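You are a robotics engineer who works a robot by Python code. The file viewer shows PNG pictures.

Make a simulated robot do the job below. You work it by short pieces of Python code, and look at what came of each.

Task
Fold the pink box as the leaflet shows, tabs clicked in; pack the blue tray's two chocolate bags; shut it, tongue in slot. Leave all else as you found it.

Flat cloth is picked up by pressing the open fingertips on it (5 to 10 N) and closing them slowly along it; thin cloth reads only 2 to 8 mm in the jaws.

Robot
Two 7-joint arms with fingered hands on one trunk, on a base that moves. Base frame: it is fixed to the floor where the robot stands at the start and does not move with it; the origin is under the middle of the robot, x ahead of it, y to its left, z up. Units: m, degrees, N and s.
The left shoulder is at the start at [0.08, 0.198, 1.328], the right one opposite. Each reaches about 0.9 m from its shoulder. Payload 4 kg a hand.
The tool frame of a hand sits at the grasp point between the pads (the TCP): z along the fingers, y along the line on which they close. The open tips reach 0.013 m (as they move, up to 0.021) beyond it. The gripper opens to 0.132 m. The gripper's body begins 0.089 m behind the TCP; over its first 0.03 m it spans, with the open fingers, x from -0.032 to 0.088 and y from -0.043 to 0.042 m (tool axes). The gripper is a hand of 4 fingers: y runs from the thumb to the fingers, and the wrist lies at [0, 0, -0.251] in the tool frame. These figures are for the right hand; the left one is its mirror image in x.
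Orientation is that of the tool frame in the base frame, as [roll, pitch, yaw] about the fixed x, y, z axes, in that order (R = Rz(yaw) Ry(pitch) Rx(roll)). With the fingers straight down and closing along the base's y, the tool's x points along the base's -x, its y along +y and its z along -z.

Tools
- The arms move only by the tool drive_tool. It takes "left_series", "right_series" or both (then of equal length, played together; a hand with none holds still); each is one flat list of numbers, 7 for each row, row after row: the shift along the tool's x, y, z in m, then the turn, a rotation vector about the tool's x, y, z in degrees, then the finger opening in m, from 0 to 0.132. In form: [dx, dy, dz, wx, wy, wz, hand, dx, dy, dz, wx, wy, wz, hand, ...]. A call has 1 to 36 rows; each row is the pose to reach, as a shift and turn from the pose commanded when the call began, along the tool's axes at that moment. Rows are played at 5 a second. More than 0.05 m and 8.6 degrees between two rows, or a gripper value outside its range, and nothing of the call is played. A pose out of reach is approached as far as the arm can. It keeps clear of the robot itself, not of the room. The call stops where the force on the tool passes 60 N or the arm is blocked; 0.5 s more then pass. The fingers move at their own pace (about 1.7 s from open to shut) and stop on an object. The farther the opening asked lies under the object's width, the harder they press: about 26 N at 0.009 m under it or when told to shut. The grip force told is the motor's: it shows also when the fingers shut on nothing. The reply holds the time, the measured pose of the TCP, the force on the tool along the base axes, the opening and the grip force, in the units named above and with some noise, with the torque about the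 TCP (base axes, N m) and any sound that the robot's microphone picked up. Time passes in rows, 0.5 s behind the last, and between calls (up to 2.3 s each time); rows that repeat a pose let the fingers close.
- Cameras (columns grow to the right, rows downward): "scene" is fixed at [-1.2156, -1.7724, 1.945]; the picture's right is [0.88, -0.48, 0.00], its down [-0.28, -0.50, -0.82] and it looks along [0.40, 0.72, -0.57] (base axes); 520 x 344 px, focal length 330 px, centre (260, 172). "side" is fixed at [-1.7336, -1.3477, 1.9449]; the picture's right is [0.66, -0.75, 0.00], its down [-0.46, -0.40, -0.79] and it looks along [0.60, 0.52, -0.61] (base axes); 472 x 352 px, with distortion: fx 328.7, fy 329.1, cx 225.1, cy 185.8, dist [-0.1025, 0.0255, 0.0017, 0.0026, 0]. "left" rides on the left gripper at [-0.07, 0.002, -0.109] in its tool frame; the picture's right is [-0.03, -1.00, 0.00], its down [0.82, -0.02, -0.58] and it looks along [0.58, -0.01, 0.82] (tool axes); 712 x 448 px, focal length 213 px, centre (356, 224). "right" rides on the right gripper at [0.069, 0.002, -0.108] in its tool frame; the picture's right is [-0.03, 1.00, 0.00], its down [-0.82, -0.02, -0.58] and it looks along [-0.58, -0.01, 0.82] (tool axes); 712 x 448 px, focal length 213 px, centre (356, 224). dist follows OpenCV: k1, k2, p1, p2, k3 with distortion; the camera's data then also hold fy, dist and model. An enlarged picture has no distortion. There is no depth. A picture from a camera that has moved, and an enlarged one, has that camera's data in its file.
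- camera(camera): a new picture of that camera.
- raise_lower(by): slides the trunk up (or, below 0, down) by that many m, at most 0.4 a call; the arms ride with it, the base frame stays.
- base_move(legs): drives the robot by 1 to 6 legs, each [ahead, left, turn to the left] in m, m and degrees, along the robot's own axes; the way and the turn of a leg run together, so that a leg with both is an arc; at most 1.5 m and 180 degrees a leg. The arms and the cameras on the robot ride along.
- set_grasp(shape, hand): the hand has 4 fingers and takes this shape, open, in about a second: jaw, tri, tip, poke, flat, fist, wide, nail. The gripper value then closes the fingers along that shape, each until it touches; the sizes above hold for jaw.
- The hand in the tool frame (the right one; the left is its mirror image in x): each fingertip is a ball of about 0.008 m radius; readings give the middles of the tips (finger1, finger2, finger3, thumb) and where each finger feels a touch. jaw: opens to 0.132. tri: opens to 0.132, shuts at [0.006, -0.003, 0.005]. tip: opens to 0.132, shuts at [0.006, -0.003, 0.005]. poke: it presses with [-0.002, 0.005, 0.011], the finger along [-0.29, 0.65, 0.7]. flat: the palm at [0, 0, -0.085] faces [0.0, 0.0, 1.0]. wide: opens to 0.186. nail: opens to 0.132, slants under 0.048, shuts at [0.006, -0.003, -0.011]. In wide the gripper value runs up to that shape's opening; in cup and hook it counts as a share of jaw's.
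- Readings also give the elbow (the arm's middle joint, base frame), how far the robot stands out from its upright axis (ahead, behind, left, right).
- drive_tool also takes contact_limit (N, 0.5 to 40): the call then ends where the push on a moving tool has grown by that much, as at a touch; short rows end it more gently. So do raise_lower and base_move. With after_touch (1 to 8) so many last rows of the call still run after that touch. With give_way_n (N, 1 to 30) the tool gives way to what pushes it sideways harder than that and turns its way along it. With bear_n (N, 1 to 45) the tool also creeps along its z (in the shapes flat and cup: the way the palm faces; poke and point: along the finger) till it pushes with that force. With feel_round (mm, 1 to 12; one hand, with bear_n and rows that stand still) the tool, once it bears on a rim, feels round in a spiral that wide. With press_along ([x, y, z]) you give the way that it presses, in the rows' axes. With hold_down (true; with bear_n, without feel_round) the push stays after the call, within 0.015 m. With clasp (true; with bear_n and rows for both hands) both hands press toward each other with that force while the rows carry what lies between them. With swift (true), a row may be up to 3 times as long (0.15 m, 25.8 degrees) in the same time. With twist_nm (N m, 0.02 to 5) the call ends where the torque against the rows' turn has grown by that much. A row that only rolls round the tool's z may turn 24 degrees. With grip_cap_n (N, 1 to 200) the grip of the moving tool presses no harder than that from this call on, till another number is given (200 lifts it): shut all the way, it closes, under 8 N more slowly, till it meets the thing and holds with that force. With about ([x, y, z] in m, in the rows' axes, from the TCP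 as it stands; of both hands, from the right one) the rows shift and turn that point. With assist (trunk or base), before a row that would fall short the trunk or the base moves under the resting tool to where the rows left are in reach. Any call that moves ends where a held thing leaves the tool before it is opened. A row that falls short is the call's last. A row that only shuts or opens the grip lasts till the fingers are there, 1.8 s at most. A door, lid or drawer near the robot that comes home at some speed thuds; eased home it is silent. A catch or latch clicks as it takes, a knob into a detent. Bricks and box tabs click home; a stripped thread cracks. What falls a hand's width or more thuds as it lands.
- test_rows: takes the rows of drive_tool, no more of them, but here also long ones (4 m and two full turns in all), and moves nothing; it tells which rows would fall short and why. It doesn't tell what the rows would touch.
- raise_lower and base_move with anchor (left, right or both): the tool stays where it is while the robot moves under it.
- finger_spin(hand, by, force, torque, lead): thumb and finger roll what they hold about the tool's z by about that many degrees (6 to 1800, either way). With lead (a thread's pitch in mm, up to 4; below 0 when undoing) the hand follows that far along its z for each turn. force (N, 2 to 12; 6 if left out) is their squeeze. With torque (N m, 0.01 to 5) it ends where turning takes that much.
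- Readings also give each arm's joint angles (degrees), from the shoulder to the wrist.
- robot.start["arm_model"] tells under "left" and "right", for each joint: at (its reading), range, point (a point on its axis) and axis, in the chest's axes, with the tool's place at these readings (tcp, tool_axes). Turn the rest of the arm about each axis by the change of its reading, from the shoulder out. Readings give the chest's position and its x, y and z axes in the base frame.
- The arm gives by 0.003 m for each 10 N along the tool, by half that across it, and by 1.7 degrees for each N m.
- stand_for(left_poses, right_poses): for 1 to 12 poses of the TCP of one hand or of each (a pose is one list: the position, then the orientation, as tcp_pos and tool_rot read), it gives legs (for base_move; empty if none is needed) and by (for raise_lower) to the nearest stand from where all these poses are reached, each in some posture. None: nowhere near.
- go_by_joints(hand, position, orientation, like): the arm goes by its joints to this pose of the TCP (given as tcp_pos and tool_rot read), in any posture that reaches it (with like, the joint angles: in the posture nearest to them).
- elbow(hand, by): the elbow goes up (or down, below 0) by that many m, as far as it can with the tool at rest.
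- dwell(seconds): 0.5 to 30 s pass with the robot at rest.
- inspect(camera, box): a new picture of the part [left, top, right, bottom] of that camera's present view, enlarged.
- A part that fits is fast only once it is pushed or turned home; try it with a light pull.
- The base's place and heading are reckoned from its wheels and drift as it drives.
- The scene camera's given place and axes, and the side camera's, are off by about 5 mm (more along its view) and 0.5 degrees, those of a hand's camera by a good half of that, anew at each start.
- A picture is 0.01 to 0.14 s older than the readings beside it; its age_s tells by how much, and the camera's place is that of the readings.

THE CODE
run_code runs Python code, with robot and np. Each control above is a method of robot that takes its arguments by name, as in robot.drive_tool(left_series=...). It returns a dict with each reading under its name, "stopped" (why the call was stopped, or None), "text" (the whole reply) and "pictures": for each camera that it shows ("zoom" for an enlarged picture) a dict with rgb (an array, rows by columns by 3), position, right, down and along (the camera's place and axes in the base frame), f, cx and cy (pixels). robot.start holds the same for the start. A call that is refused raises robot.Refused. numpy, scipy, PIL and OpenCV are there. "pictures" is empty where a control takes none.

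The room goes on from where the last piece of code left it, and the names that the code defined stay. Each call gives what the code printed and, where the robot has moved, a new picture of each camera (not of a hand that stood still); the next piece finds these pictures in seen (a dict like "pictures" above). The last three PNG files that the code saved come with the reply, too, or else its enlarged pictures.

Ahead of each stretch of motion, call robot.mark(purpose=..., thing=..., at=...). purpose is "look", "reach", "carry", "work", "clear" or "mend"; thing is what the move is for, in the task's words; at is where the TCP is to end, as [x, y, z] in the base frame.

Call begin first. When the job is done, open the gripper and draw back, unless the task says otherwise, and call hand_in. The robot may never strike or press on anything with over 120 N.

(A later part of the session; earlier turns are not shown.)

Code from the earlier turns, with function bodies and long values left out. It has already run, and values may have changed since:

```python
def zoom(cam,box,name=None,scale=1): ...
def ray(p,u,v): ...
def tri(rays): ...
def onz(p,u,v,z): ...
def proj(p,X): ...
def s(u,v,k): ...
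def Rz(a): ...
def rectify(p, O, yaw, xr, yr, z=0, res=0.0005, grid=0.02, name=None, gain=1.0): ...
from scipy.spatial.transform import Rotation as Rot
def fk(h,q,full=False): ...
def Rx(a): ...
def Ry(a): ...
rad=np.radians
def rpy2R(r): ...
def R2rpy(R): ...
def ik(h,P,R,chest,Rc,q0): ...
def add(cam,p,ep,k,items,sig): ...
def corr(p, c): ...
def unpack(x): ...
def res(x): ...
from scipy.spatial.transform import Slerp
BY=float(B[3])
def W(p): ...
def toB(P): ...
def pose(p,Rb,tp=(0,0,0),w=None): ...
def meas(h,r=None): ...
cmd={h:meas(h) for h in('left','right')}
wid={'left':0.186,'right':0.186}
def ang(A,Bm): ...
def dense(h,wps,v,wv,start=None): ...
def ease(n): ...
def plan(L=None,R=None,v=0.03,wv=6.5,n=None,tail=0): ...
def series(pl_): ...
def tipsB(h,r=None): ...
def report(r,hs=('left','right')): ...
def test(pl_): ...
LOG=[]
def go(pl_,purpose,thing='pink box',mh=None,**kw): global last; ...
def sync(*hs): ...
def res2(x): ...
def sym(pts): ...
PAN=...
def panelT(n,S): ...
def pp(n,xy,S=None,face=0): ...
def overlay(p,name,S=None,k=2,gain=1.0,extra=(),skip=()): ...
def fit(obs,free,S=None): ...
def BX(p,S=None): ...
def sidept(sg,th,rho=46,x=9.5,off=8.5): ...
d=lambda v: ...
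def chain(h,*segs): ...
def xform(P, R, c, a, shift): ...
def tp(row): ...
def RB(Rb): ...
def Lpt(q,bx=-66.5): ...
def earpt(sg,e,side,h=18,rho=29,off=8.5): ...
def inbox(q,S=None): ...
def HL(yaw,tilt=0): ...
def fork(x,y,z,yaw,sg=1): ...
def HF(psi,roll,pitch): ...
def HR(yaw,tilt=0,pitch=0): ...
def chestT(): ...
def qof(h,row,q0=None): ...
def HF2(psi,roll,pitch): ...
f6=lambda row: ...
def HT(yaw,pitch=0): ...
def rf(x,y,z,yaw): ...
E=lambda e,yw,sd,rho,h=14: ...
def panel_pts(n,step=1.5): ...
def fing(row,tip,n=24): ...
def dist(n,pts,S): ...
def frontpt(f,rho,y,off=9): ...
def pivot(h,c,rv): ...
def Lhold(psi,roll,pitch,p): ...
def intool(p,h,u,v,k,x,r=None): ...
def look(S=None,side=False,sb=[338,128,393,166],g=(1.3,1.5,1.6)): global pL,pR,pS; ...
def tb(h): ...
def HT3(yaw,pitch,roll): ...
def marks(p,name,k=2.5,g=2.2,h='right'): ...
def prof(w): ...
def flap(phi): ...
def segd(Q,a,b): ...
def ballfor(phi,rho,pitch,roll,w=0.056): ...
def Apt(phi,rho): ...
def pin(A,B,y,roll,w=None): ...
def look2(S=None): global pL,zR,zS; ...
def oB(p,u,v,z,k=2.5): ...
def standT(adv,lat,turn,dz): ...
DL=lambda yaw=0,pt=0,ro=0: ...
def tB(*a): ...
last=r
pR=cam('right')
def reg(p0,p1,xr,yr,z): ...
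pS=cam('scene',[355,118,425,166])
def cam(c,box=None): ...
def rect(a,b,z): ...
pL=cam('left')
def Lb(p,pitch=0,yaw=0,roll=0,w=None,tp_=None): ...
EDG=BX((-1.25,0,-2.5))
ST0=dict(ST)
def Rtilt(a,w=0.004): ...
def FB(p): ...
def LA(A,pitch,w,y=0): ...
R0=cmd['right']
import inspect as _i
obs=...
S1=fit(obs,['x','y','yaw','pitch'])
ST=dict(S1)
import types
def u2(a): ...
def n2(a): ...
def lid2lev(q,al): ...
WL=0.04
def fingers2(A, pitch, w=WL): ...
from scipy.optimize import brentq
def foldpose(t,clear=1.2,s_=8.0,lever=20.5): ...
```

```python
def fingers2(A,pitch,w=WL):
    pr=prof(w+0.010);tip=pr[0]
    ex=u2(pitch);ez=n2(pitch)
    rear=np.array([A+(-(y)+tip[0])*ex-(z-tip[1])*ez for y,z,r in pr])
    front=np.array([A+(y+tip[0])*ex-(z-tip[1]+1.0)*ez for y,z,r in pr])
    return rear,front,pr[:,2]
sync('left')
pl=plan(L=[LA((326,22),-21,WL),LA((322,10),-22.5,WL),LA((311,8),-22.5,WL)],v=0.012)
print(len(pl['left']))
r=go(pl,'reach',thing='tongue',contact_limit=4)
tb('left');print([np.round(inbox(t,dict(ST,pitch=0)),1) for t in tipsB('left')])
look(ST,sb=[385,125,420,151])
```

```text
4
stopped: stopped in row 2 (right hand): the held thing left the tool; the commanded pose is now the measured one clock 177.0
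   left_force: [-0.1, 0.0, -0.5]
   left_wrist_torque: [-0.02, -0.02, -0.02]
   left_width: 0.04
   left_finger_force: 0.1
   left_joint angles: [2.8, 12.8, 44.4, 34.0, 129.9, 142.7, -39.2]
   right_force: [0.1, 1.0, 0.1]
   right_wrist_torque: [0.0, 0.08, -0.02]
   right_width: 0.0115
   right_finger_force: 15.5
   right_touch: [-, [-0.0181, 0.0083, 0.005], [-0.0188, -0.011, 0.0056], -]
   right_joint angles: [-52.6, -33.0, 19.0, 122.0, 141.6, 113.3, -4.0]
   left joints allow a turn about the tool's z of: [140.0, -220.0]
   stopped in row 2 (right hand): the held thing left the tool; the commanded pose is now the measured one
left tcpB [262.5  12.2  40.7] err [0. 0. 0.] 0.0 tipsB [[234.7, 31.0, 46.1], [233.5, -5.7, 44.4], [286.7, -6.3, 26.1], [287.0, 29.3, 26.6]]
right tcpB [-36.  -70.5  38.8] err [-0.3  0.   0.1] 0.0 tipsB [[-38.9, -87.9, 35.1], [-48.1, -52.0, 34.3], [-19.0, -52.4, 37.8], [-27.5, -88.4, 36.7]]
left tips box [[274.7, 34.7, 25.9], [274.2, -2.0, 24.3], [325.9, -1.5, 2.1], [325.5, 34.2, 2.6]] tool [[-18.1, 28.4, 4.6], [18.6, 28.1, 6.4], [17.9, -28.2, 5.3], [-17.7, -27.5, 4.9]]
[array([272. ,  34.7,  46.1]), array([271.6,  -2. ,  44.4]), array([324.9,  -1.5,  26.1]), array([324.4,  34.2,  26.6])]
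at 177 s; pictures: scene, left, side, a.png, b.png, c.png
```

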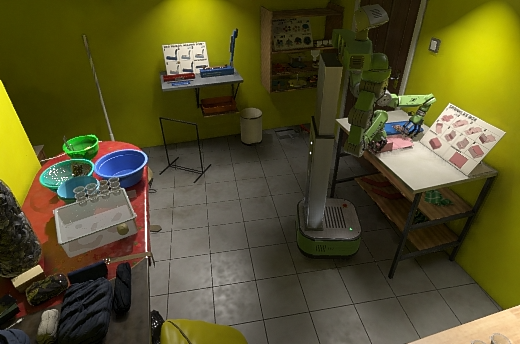

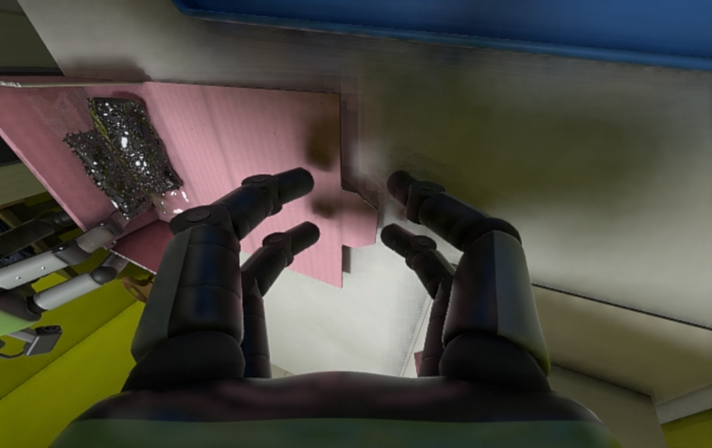

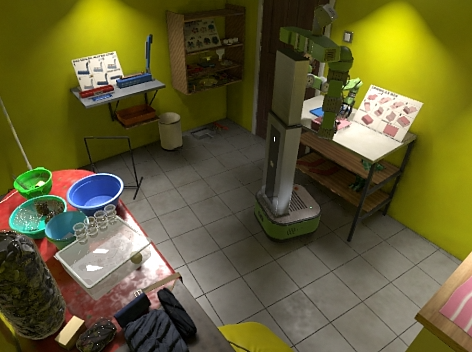

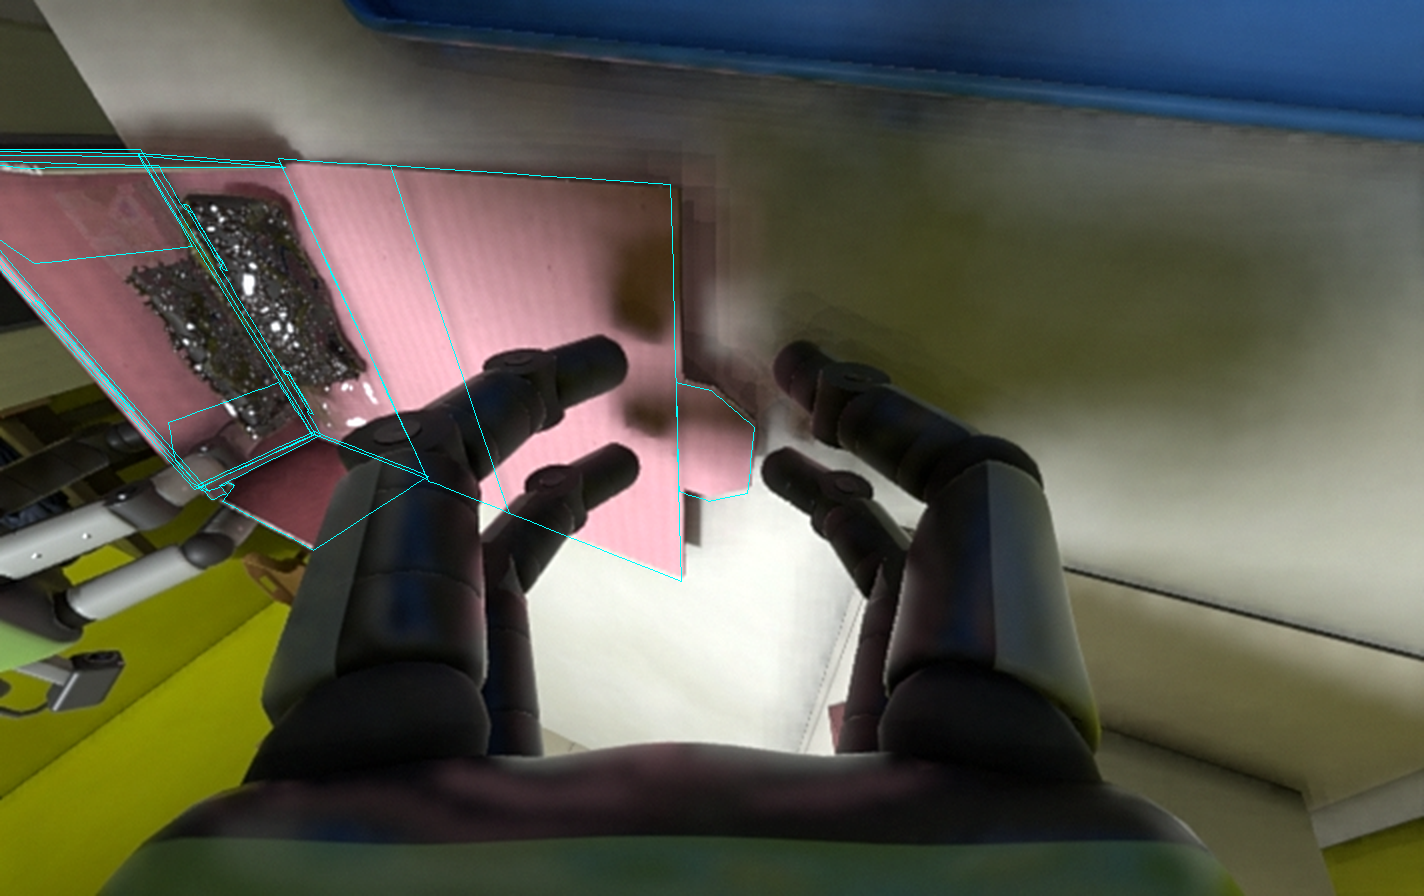

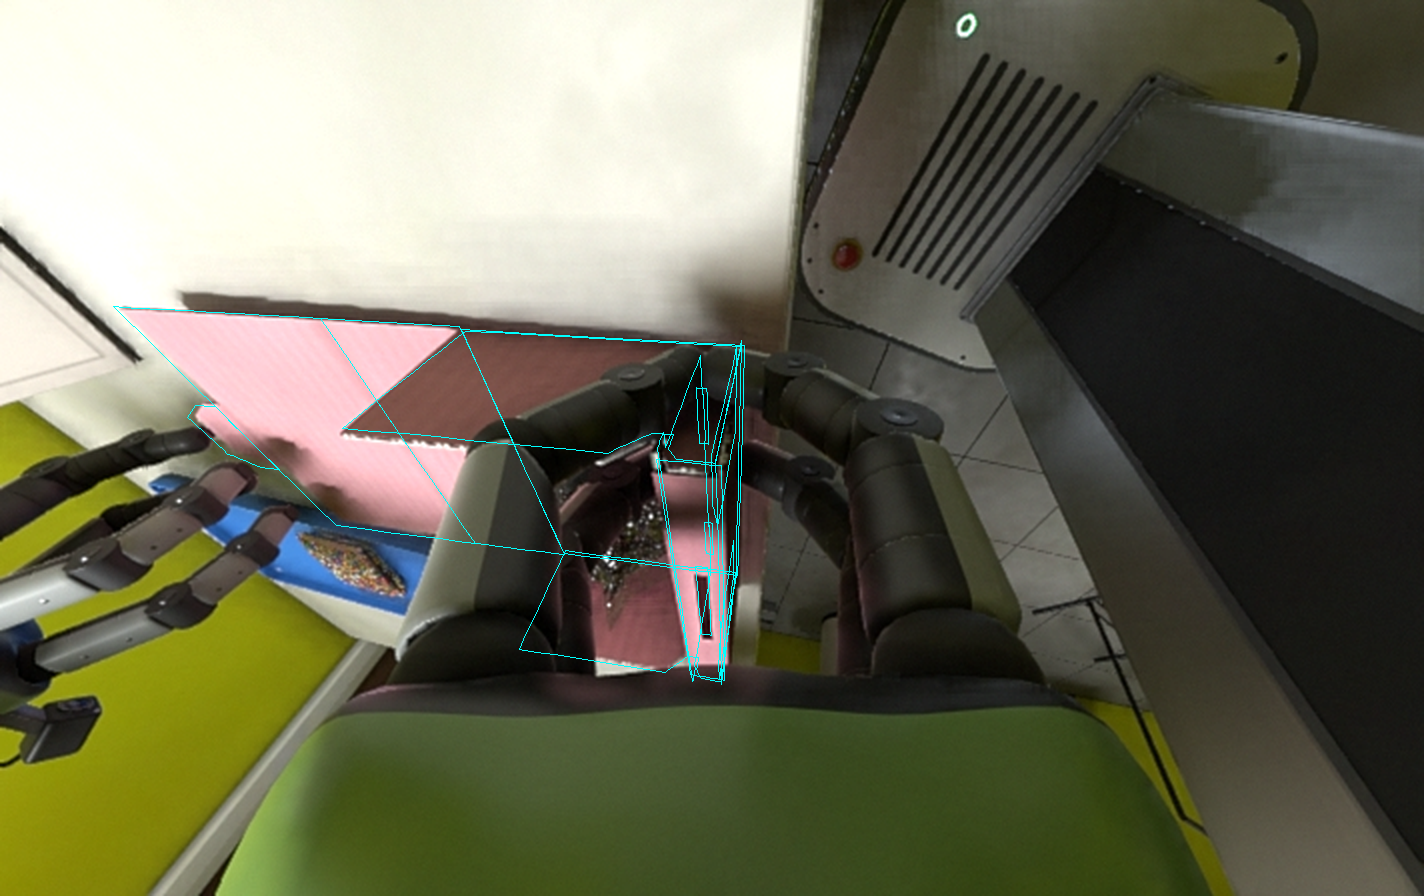

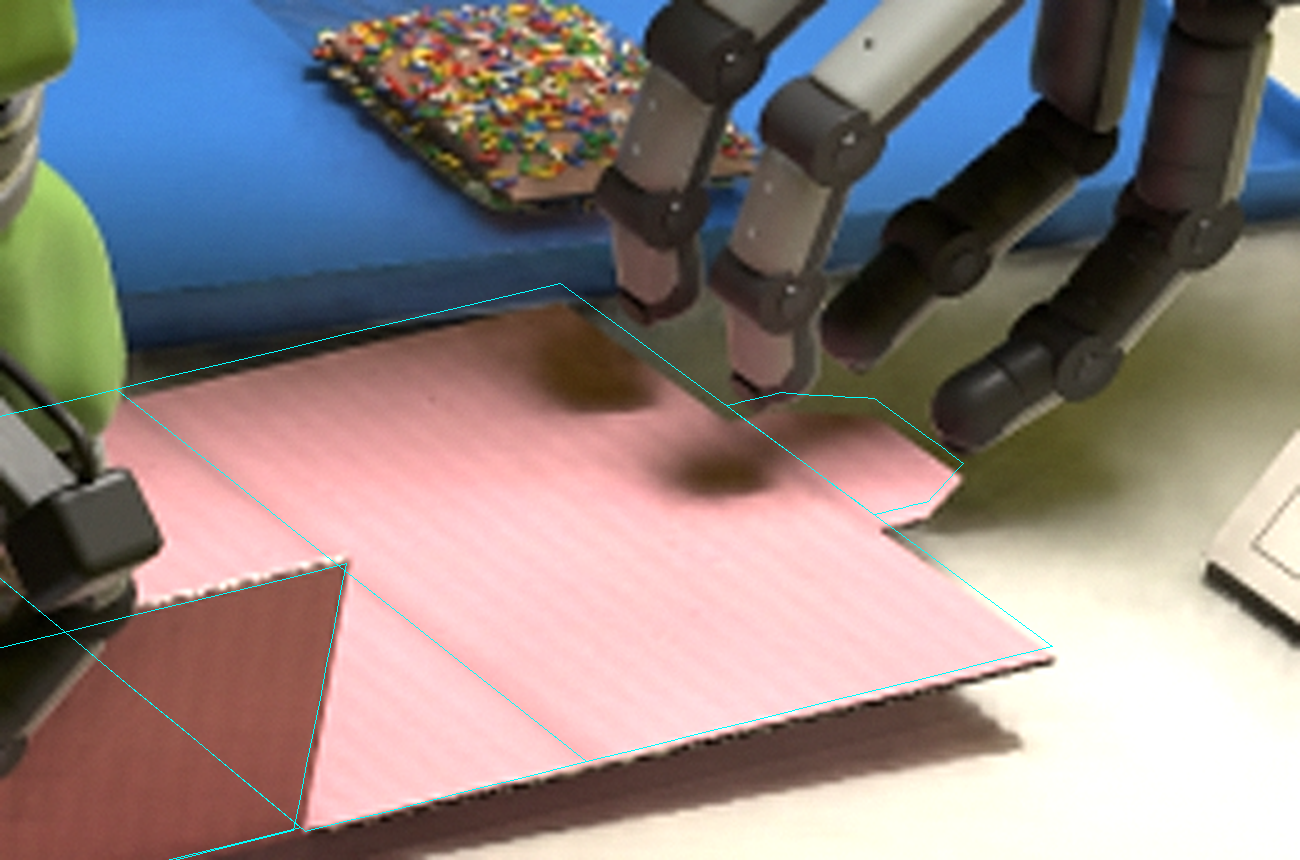

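```python
obs=[(pL,2,'lid',(283.2,80),680,187),(pL,2,'lid',(283.2,-80),685,574),(pL,2,'tongue',(311.5,14.3),756,421),(pL,2,'tongue',(311.5,-14.3),750,486),
(pS,2.5,'lid',(283.2,80),562,305),(pS,2.5,'lid',(283.2,-80),1053,657),(pS,2.5,'tongue',(311.5,-14.3),960,479),(pS,2.5,'base',(113,-80),303,830),(pS,2.5,'sideR',(112.5,-140.8),347,559),(pR,2,'lid',(283.2,-80),115,308)]
S2=fit(obs,['x','y','yaw','pitch','back','roll'])
print([np.round(inbox(pp('tongue',(311.5,0),S2),dict(ST,pitch=0)),1)])
z=cam('right',[40,130,260,300]);overlay(z,'a.png',S2,2,1.2)
z2=cam('left',[290,150,450,300]);overlay(z2,'b.png',S2,2,1.5)
z3=cam('scene',[365,120,420,160]);overlay(z3,'c.png',S2,2.5,1.4)
print([ (round(x['clock'],1),x['stopped']) for x in LOG[-6:]])
```

```text
{'x': -38.0, 'y': 1.9, 'yaw': -1.3, 'pitch': -3.6, 'back': -0.2, 'roll': -1.1} res px [ 0.3 -1.  -0.9  2.3  1.2  0.7  0.5  1.4 -1.4 -0.2 -0.9 -0.3  0.5  0.2
  0.8  0.1 -0.5  0.1  1.5 -2. ]
[array([310.9,  -0.4,  19.1])]
[(168.3, None), (169.9, 'stopped in row 5 (right hand): the held thing left the tool; the commanded pose is now the measured one'), (172.4, None), (173.7, None), (175.6, 'stopped in row 7 (right hand): the held thing left the tool; the commanded pose is now the measured one'), (177.0, 'stopped in row 2 (right hand): the held thing left the tool; the commanded pose is now the measured one')]
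at 177 s; pictures: a.png, b.png, c.png
```

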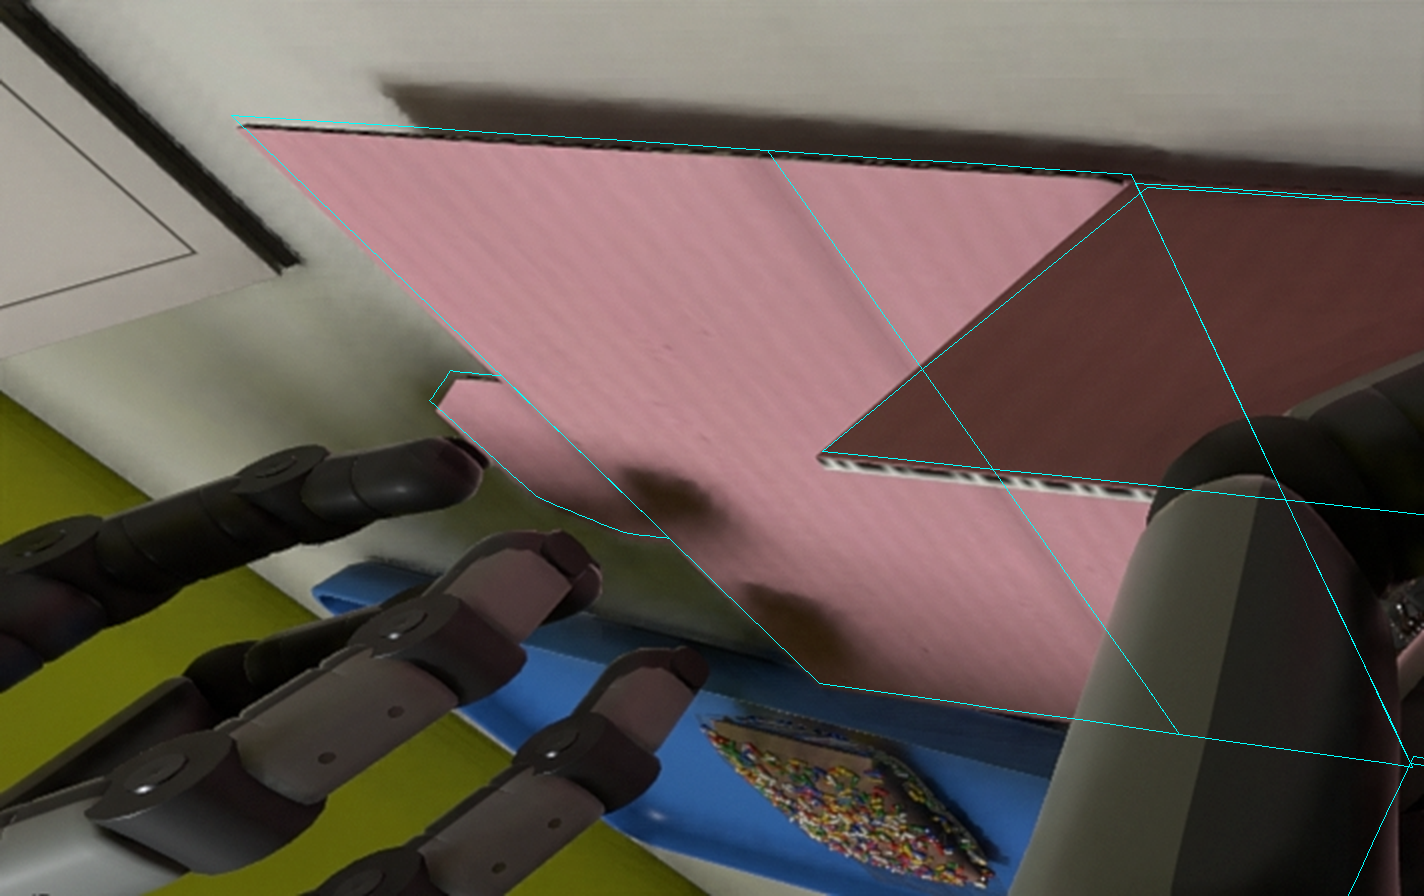

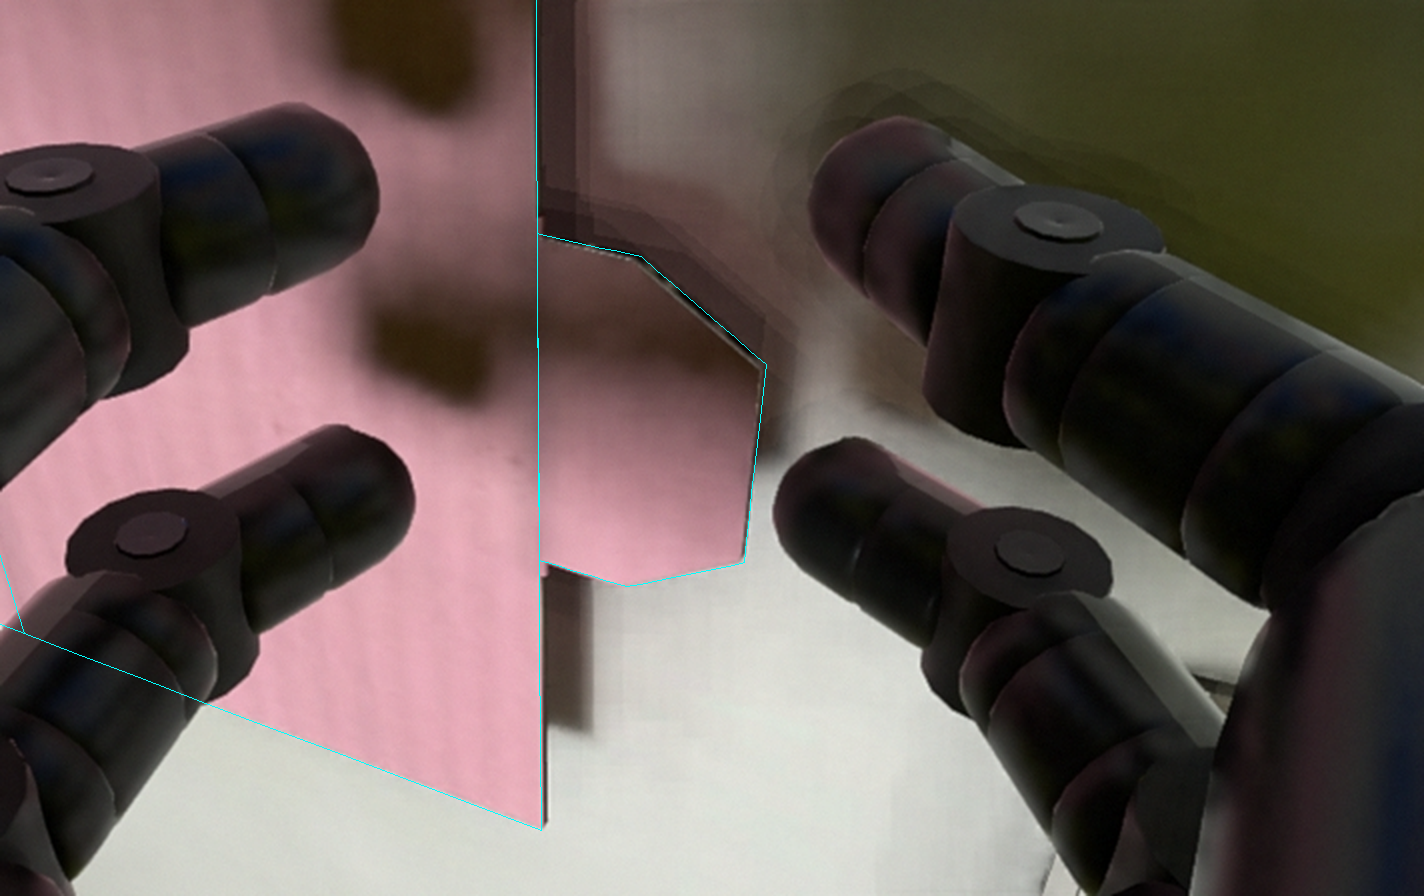

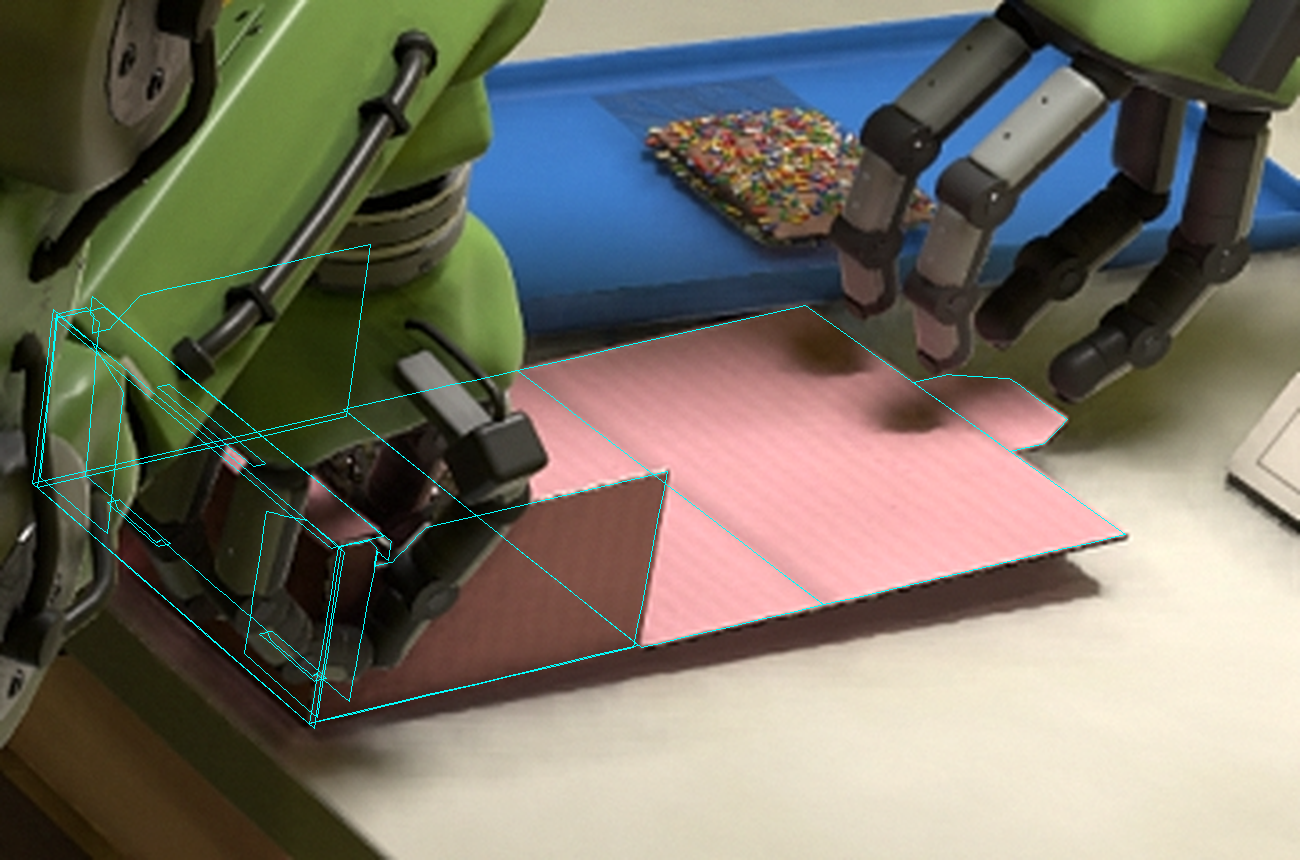

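```python
import re
ST=dict(S2)
def gox(pl_,purpose,thing='pink box',tries=4,**kw):
    global last
    for k in range(tries):
        hs=list(pl_);mh=kw.get('mh') or hs[0]
        robot.mark(purpose=purpose,thing=thing,at=[round(float(a),4) for a in pl_[mh][-1][0]])
        r=robot.drive_tool(**series(pl_),**{a:b for a,b in kw.items() if a!='mh'});last=r;LOG.append(r)
        for h in hs:
            wid[h]=pl_[h][-1][2]
            cmd[h]=pl_[h][-1][:2] if not r['stopped'] else meas(h,r)
        if r['stopped'] and 'held thing left' in r['stopped'] and k<tries-1:
            i=int(re.search(r'row (\d+)',r['stopped']).group(1));print('  resumed after:',r['stopped'][:60],r['clock'])
            dd=[sum(np.linalg.norm(pl_[h][j][0]-cmd[h][0])+ang(pl_[h][j][1],cmd[h][1])*0.002 for h in hs) for j in range(min(i,len(pl_[mh])))]
            j=min(int(np.argmin(dd))+1,len(pl_[mh])-1)
            pl_={h:pl_[h][j:] for h in hs};continue
        break
    report(r);return r
def lev(h): 
    T=[np.round(inbox(t,dict(ST,pitch=0,roll=0,z=0)),1).tolist() for t in tipsB(h)];print(h,'tips level',T);return np.array(T)
pl=plan(L=[LA((324,13),-21.5,WL),LA((319.5,8.3),-21.5,WL),LA((311.5,7.6),-21.5,WL)],v=0.009)
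print(len(pl['left']))
r=gox(pl,'reach',thing='tongue',contact_limit=4)
lev('left')
look(ST,sb=[385,125,420,151])
z2=cam('left',[290,150,450,300]);overlay(z2,'a.png',ST,2,1.5)
```

```text
4
stopped: None clock 178.5
   left_force: [0.0, 0.4, 3.0]
   left_wrist_torque: [0.02, -0.07, -0.05]
   left_width: 0.0401
   left_finger_force: 0.1
   left_touch: [-, -, -, [-0.0177, -0.0295, 0.0138]]
   left_joint angles: [2.6, 12.0, 42.0, 35.2, 131.4, 140.7, -37.6]
   right_force: [0.4, 0.2, 0.7]
   right_wrist_torque: [-0.01, 0.05, -0.02]
   right_width: 0.0116
   right_finger_force: 10.6
   right_touch: [-, [-0.0176, 0.0083, 0.0053], [-0.0181, -0.0109, 0.0047], -]
   right_joint angles: [-52.5, -33.0, 19.0, 122.0, 141.6, 113.3, -4.0]
   left joints allow a turn about the tool's z of: [140.0, -220.0]
left tcpB [251.3  14.3  22.5] err [ 1.7  0.7 -0.2] 0.71 tipsB [[223.6, 33.0, 28.3], [222.3, -3.6, 26.5], [275.4, -4.2, 7.5], [274.9, 32.4, 7.5]]
right tcpB [-36.  -70.6  38.8] err [-0.3 -0.1  0.1] 0.0 tipsB [[-38.8, -88.0, 35.1], [-48.0, -52.1, 34.3], [-19.0, -52.5, 37.8], [-27.4, -87.5, 35.4]]
left tips level [[260.9, 36.9, 28.3], [260.4, 0.2, 26.5], [313.4, 0.8, 7.5], [312.1, 37.4, 7.5]]
at 179 s; pictures: scene, left, side, b.png, c.png, a.png
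```

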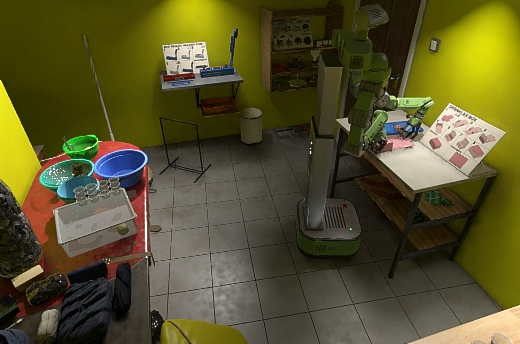

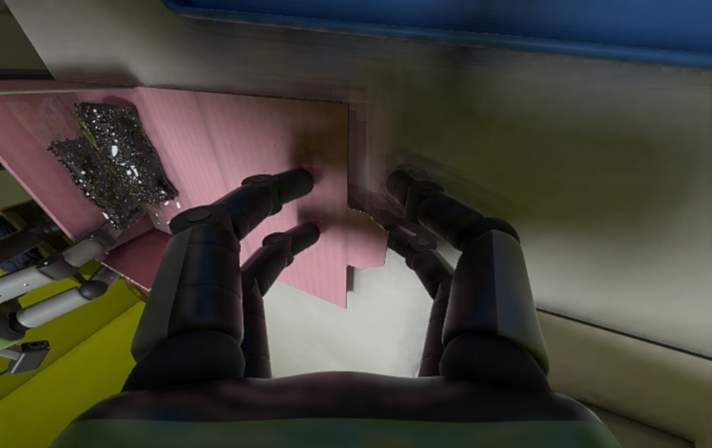

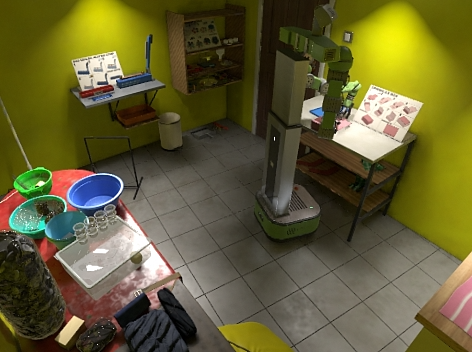

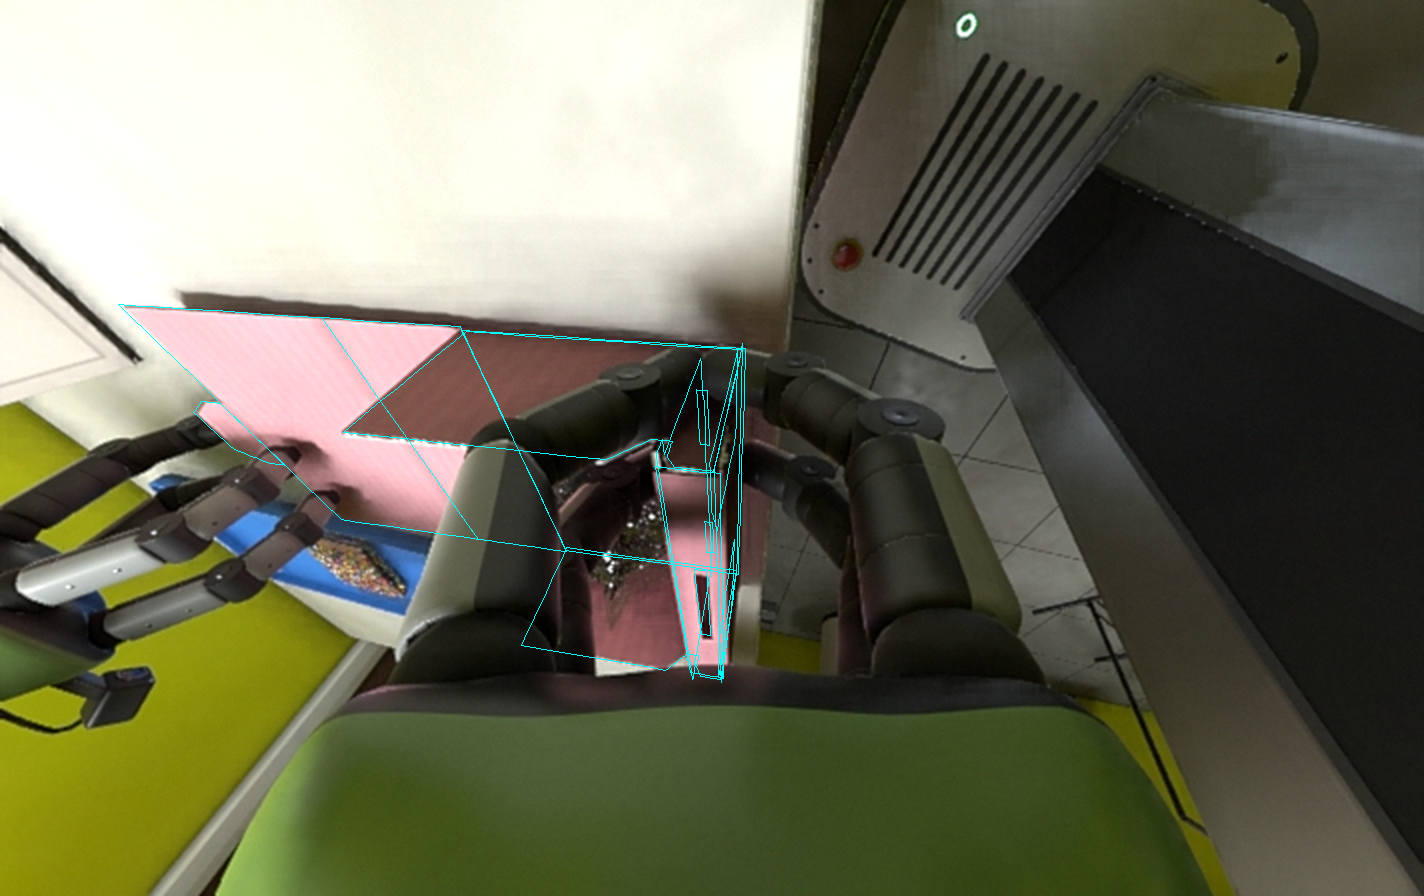

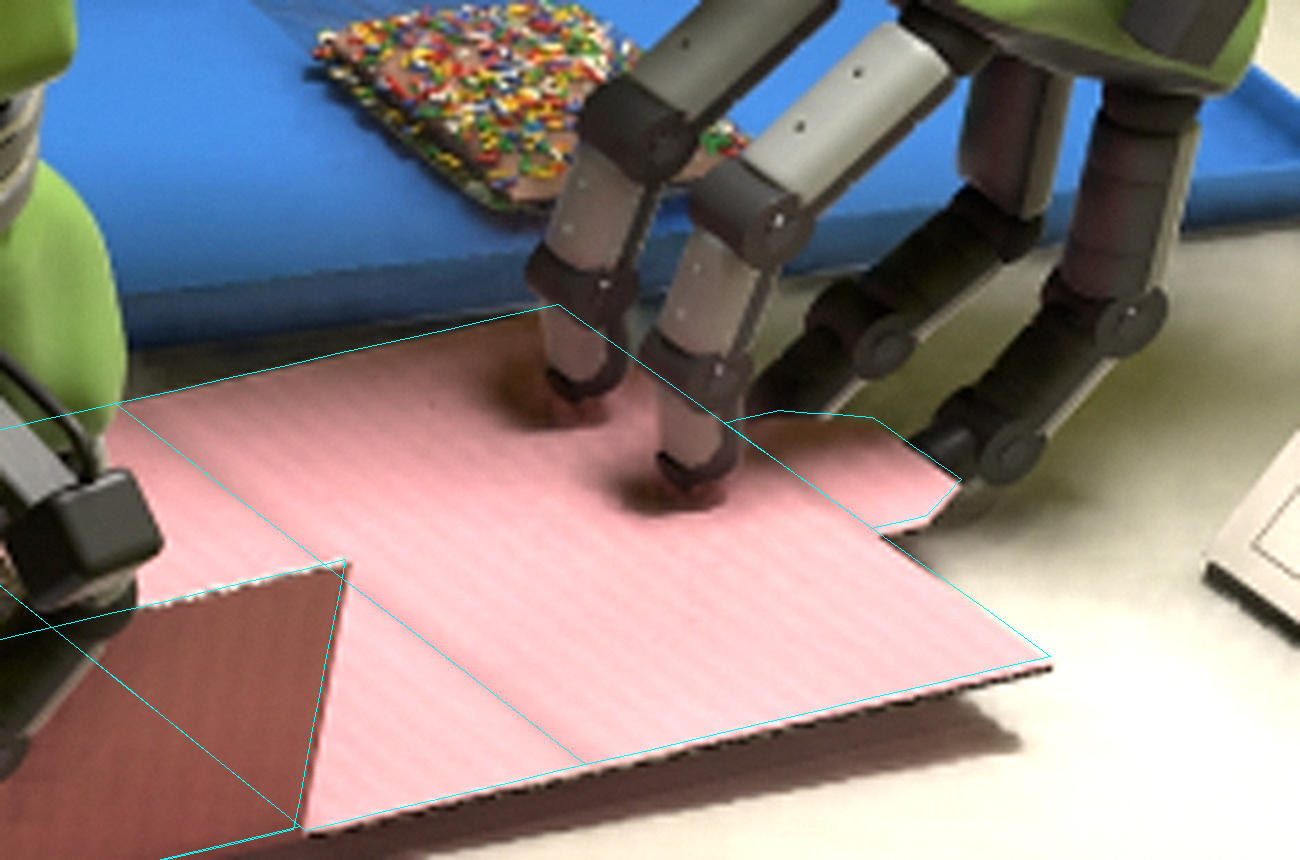

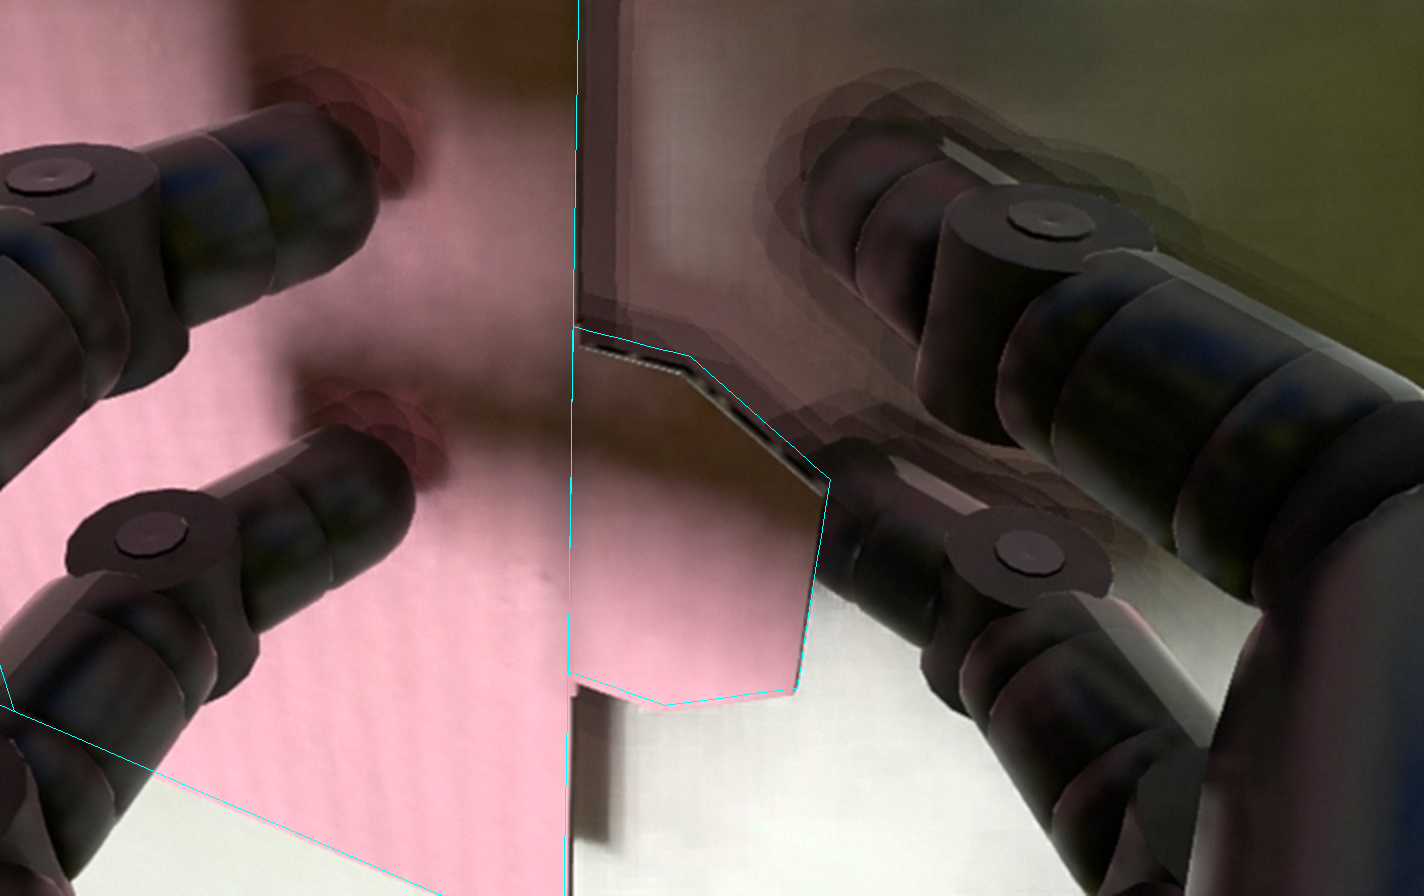

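```python
LV=lambda q:inbox(q,dict(ST,pitch=0,roll=0,z=0))
PT=np.array([-17.8,-1.3,5.3])/1000
sync('right')
print('pinch R0',LV(toB(R0[0]+R0[1]@PT)),'now',LV(toB(cmd['right'][0]+cmd['right'][1]@PT)), 'angle',ang(R0[1],cmd['right'][1]))
R1=cmd['right'];P1=LV(toB(R1[0]+R1[1]@PT))
def Rpin(da,dx,dz,w=0.0):
    ax=Rz(BY+rad(ST['yaw']));Q=ax@Ry(rad(-da))@ax.T;Rn=Q@R1[1]
    return (W(FB(P1+np.array([dx,0,dz])))-Rn@PT,Rn,w)
rowsL=[];rowsR=[]
for t in [10,20,30,40,50,62,75,90]:
    b,pr=foldpose(t,clear=2.0);al=max(0,min(3.4,np.degrees(np.arcsin((8.6+1.25-b[1])/(283.2+b[0])))))
    A=lid2lev(b,al)+np.array([0,0.7]);f_=1-al/3.4
    print(t,np.round(A,1),round(pr+al,1),round(al,2))
    rowsL.append(LA(A,pr+al,WL,y=-1));rowsR.append(Rpin(-8.5*f_,2.2*f_,-2.5*f_))
print(np.round(qof('right',rowsR[-1])[0]) if isinstance(qof('right',rowsR[-1]),tuple) else qof('right',rowsR[-1]))
```

```text
pinch R0 [ 11.5828 -52.178   32.1757] now [  5.7134 -54.1495  36.2751] angle 11.311961641240444
10 [309.6   9.3] -17.3 3.21
20 [309.4   9.3] -13.1 2.34
30 [308.5   9.3] -9.2 1.5
40 [306.7   9.3] -5.7 0.72
50 [304.2   9.3] -2.6 0.03
62 [301.   13.2] 1.5 0
75 [297.4  16.9] 5.3 0
90 [292.4  20. ] 8.4 0
[-47. -29.  24. 115. 139. 127. -15.]
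at 179 s; pictures: none, as the robot has not moved
```

```python
rowsL=[];rowsR=[]
for t in [10,20,30,40,50,62,75,90]:
    b,pr=foldpose(t,clear=2.0);al=max(0,min(3.4,np.degrees(np.arcsin((8.6+1.25-b[1])/(283.2+b[0])))))
    A=lid2lev(b,al)+np.array([-0.7,0.7]);f_=1-al/3.4
    rowsL.append(LA(A,pr+al,WL,y=-1.5));rowsR.append(Rpin(-9*f_,2.4*f_,-3.3*f_))
pl={'left':rowsL+[rowsL[-1]],'right':rowsR+[rowsR[-1]]}
# twice as many rows for a gentle pace
def refine(pl_,k=2):
    out={}
    for h,rows in pl_.items():
        seq=[(cmd[h][0],cmd[h][1],wid[h])]+list(rows);o=[]
        for a,b in zip(seq,seq[1:]):
            sl=Slerp([0,1],Rot.from_matrix([a[1],b[1]]))
            for j in range(1,k+1): o.append((a[0]+(b[0]-a[0])*j/k,sl(j/k).as_matrix(),b[2]))
        out[h]=o
    return out
pl=refine({'left':rowsL,'right':rowsR})
r=gox(pl,'work',thing='tongue',contact_limit=7)
lev('left')
S3=dict(ST,pitch=0,roll=0,back=0,tongue=90)
look(S3,sb=[375,122,420,156])
z2=cam('left',[290,150,450,300]);overlay(z2,'a.png',S3,2,1.5)
```

```text
stopped: None clock 182.9
   left_force: [2.0, 0.6, 0.3]
   left_wrist_torque: [-0.03, 0.03, 0.04]
   left_width: 0.04
   left_finger_force: 0.1
   left_touch: [-, [0.0196, 0.0272, 0.0146], [0.0178, -0.0224, 0.0031], -]
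   left_joint angles: [-4.7, -20.2, 46.2, 76.4, 137.7, 115.9, -15.7]
   right_force: [-0.7, -0.8, 1.5]
   right_wrist_torque: [0.04, -0.01, 0.03]
   right_width: 0.0116
   right_finger_force: 10.5
   right_touch: [-, [-0.0179, 0.0098, 0.005], [-0.018, -0.01, 0.0053], -]
   right_joint angles: [-47.0, -28.8, 23.5, 115.0, 138.9, 127.7, -15.9]
   left joints allow a turn about the tool's z of: [160.0, -190.0]
   right joints allow a turn about the tool's z of: [190.0, -160.0]
left tcpB [227.9  14.1  20.9] err [ 2.3  1.5 -0.1] 0.44 tipsB [[200.8, 32.7, 12.1], [201.9, -3.4, 12.1], [256.2, -4.3, 19.9], [256.8, 32.6, 20.4]]
right tcpB [-33.7 -70.9  35.8] err [-0.5 -0.3  0. ] 0.38 tipsB [[-37.0, -88.3, 32.6], [-47.1, -52.2, 32.2], [-18.1, -53.5, 34.7], [-25.6, -87.8, 31.1]]
left tips level [[238.1, 36.0, 12.1], [239.9, 0.0, 12.1], [294.3, 0.3, 19.9], [294.1, 37.2, 20.4]]
at 183 s; pictures: scene, right, left, side, b.png, c.png, a.png
```

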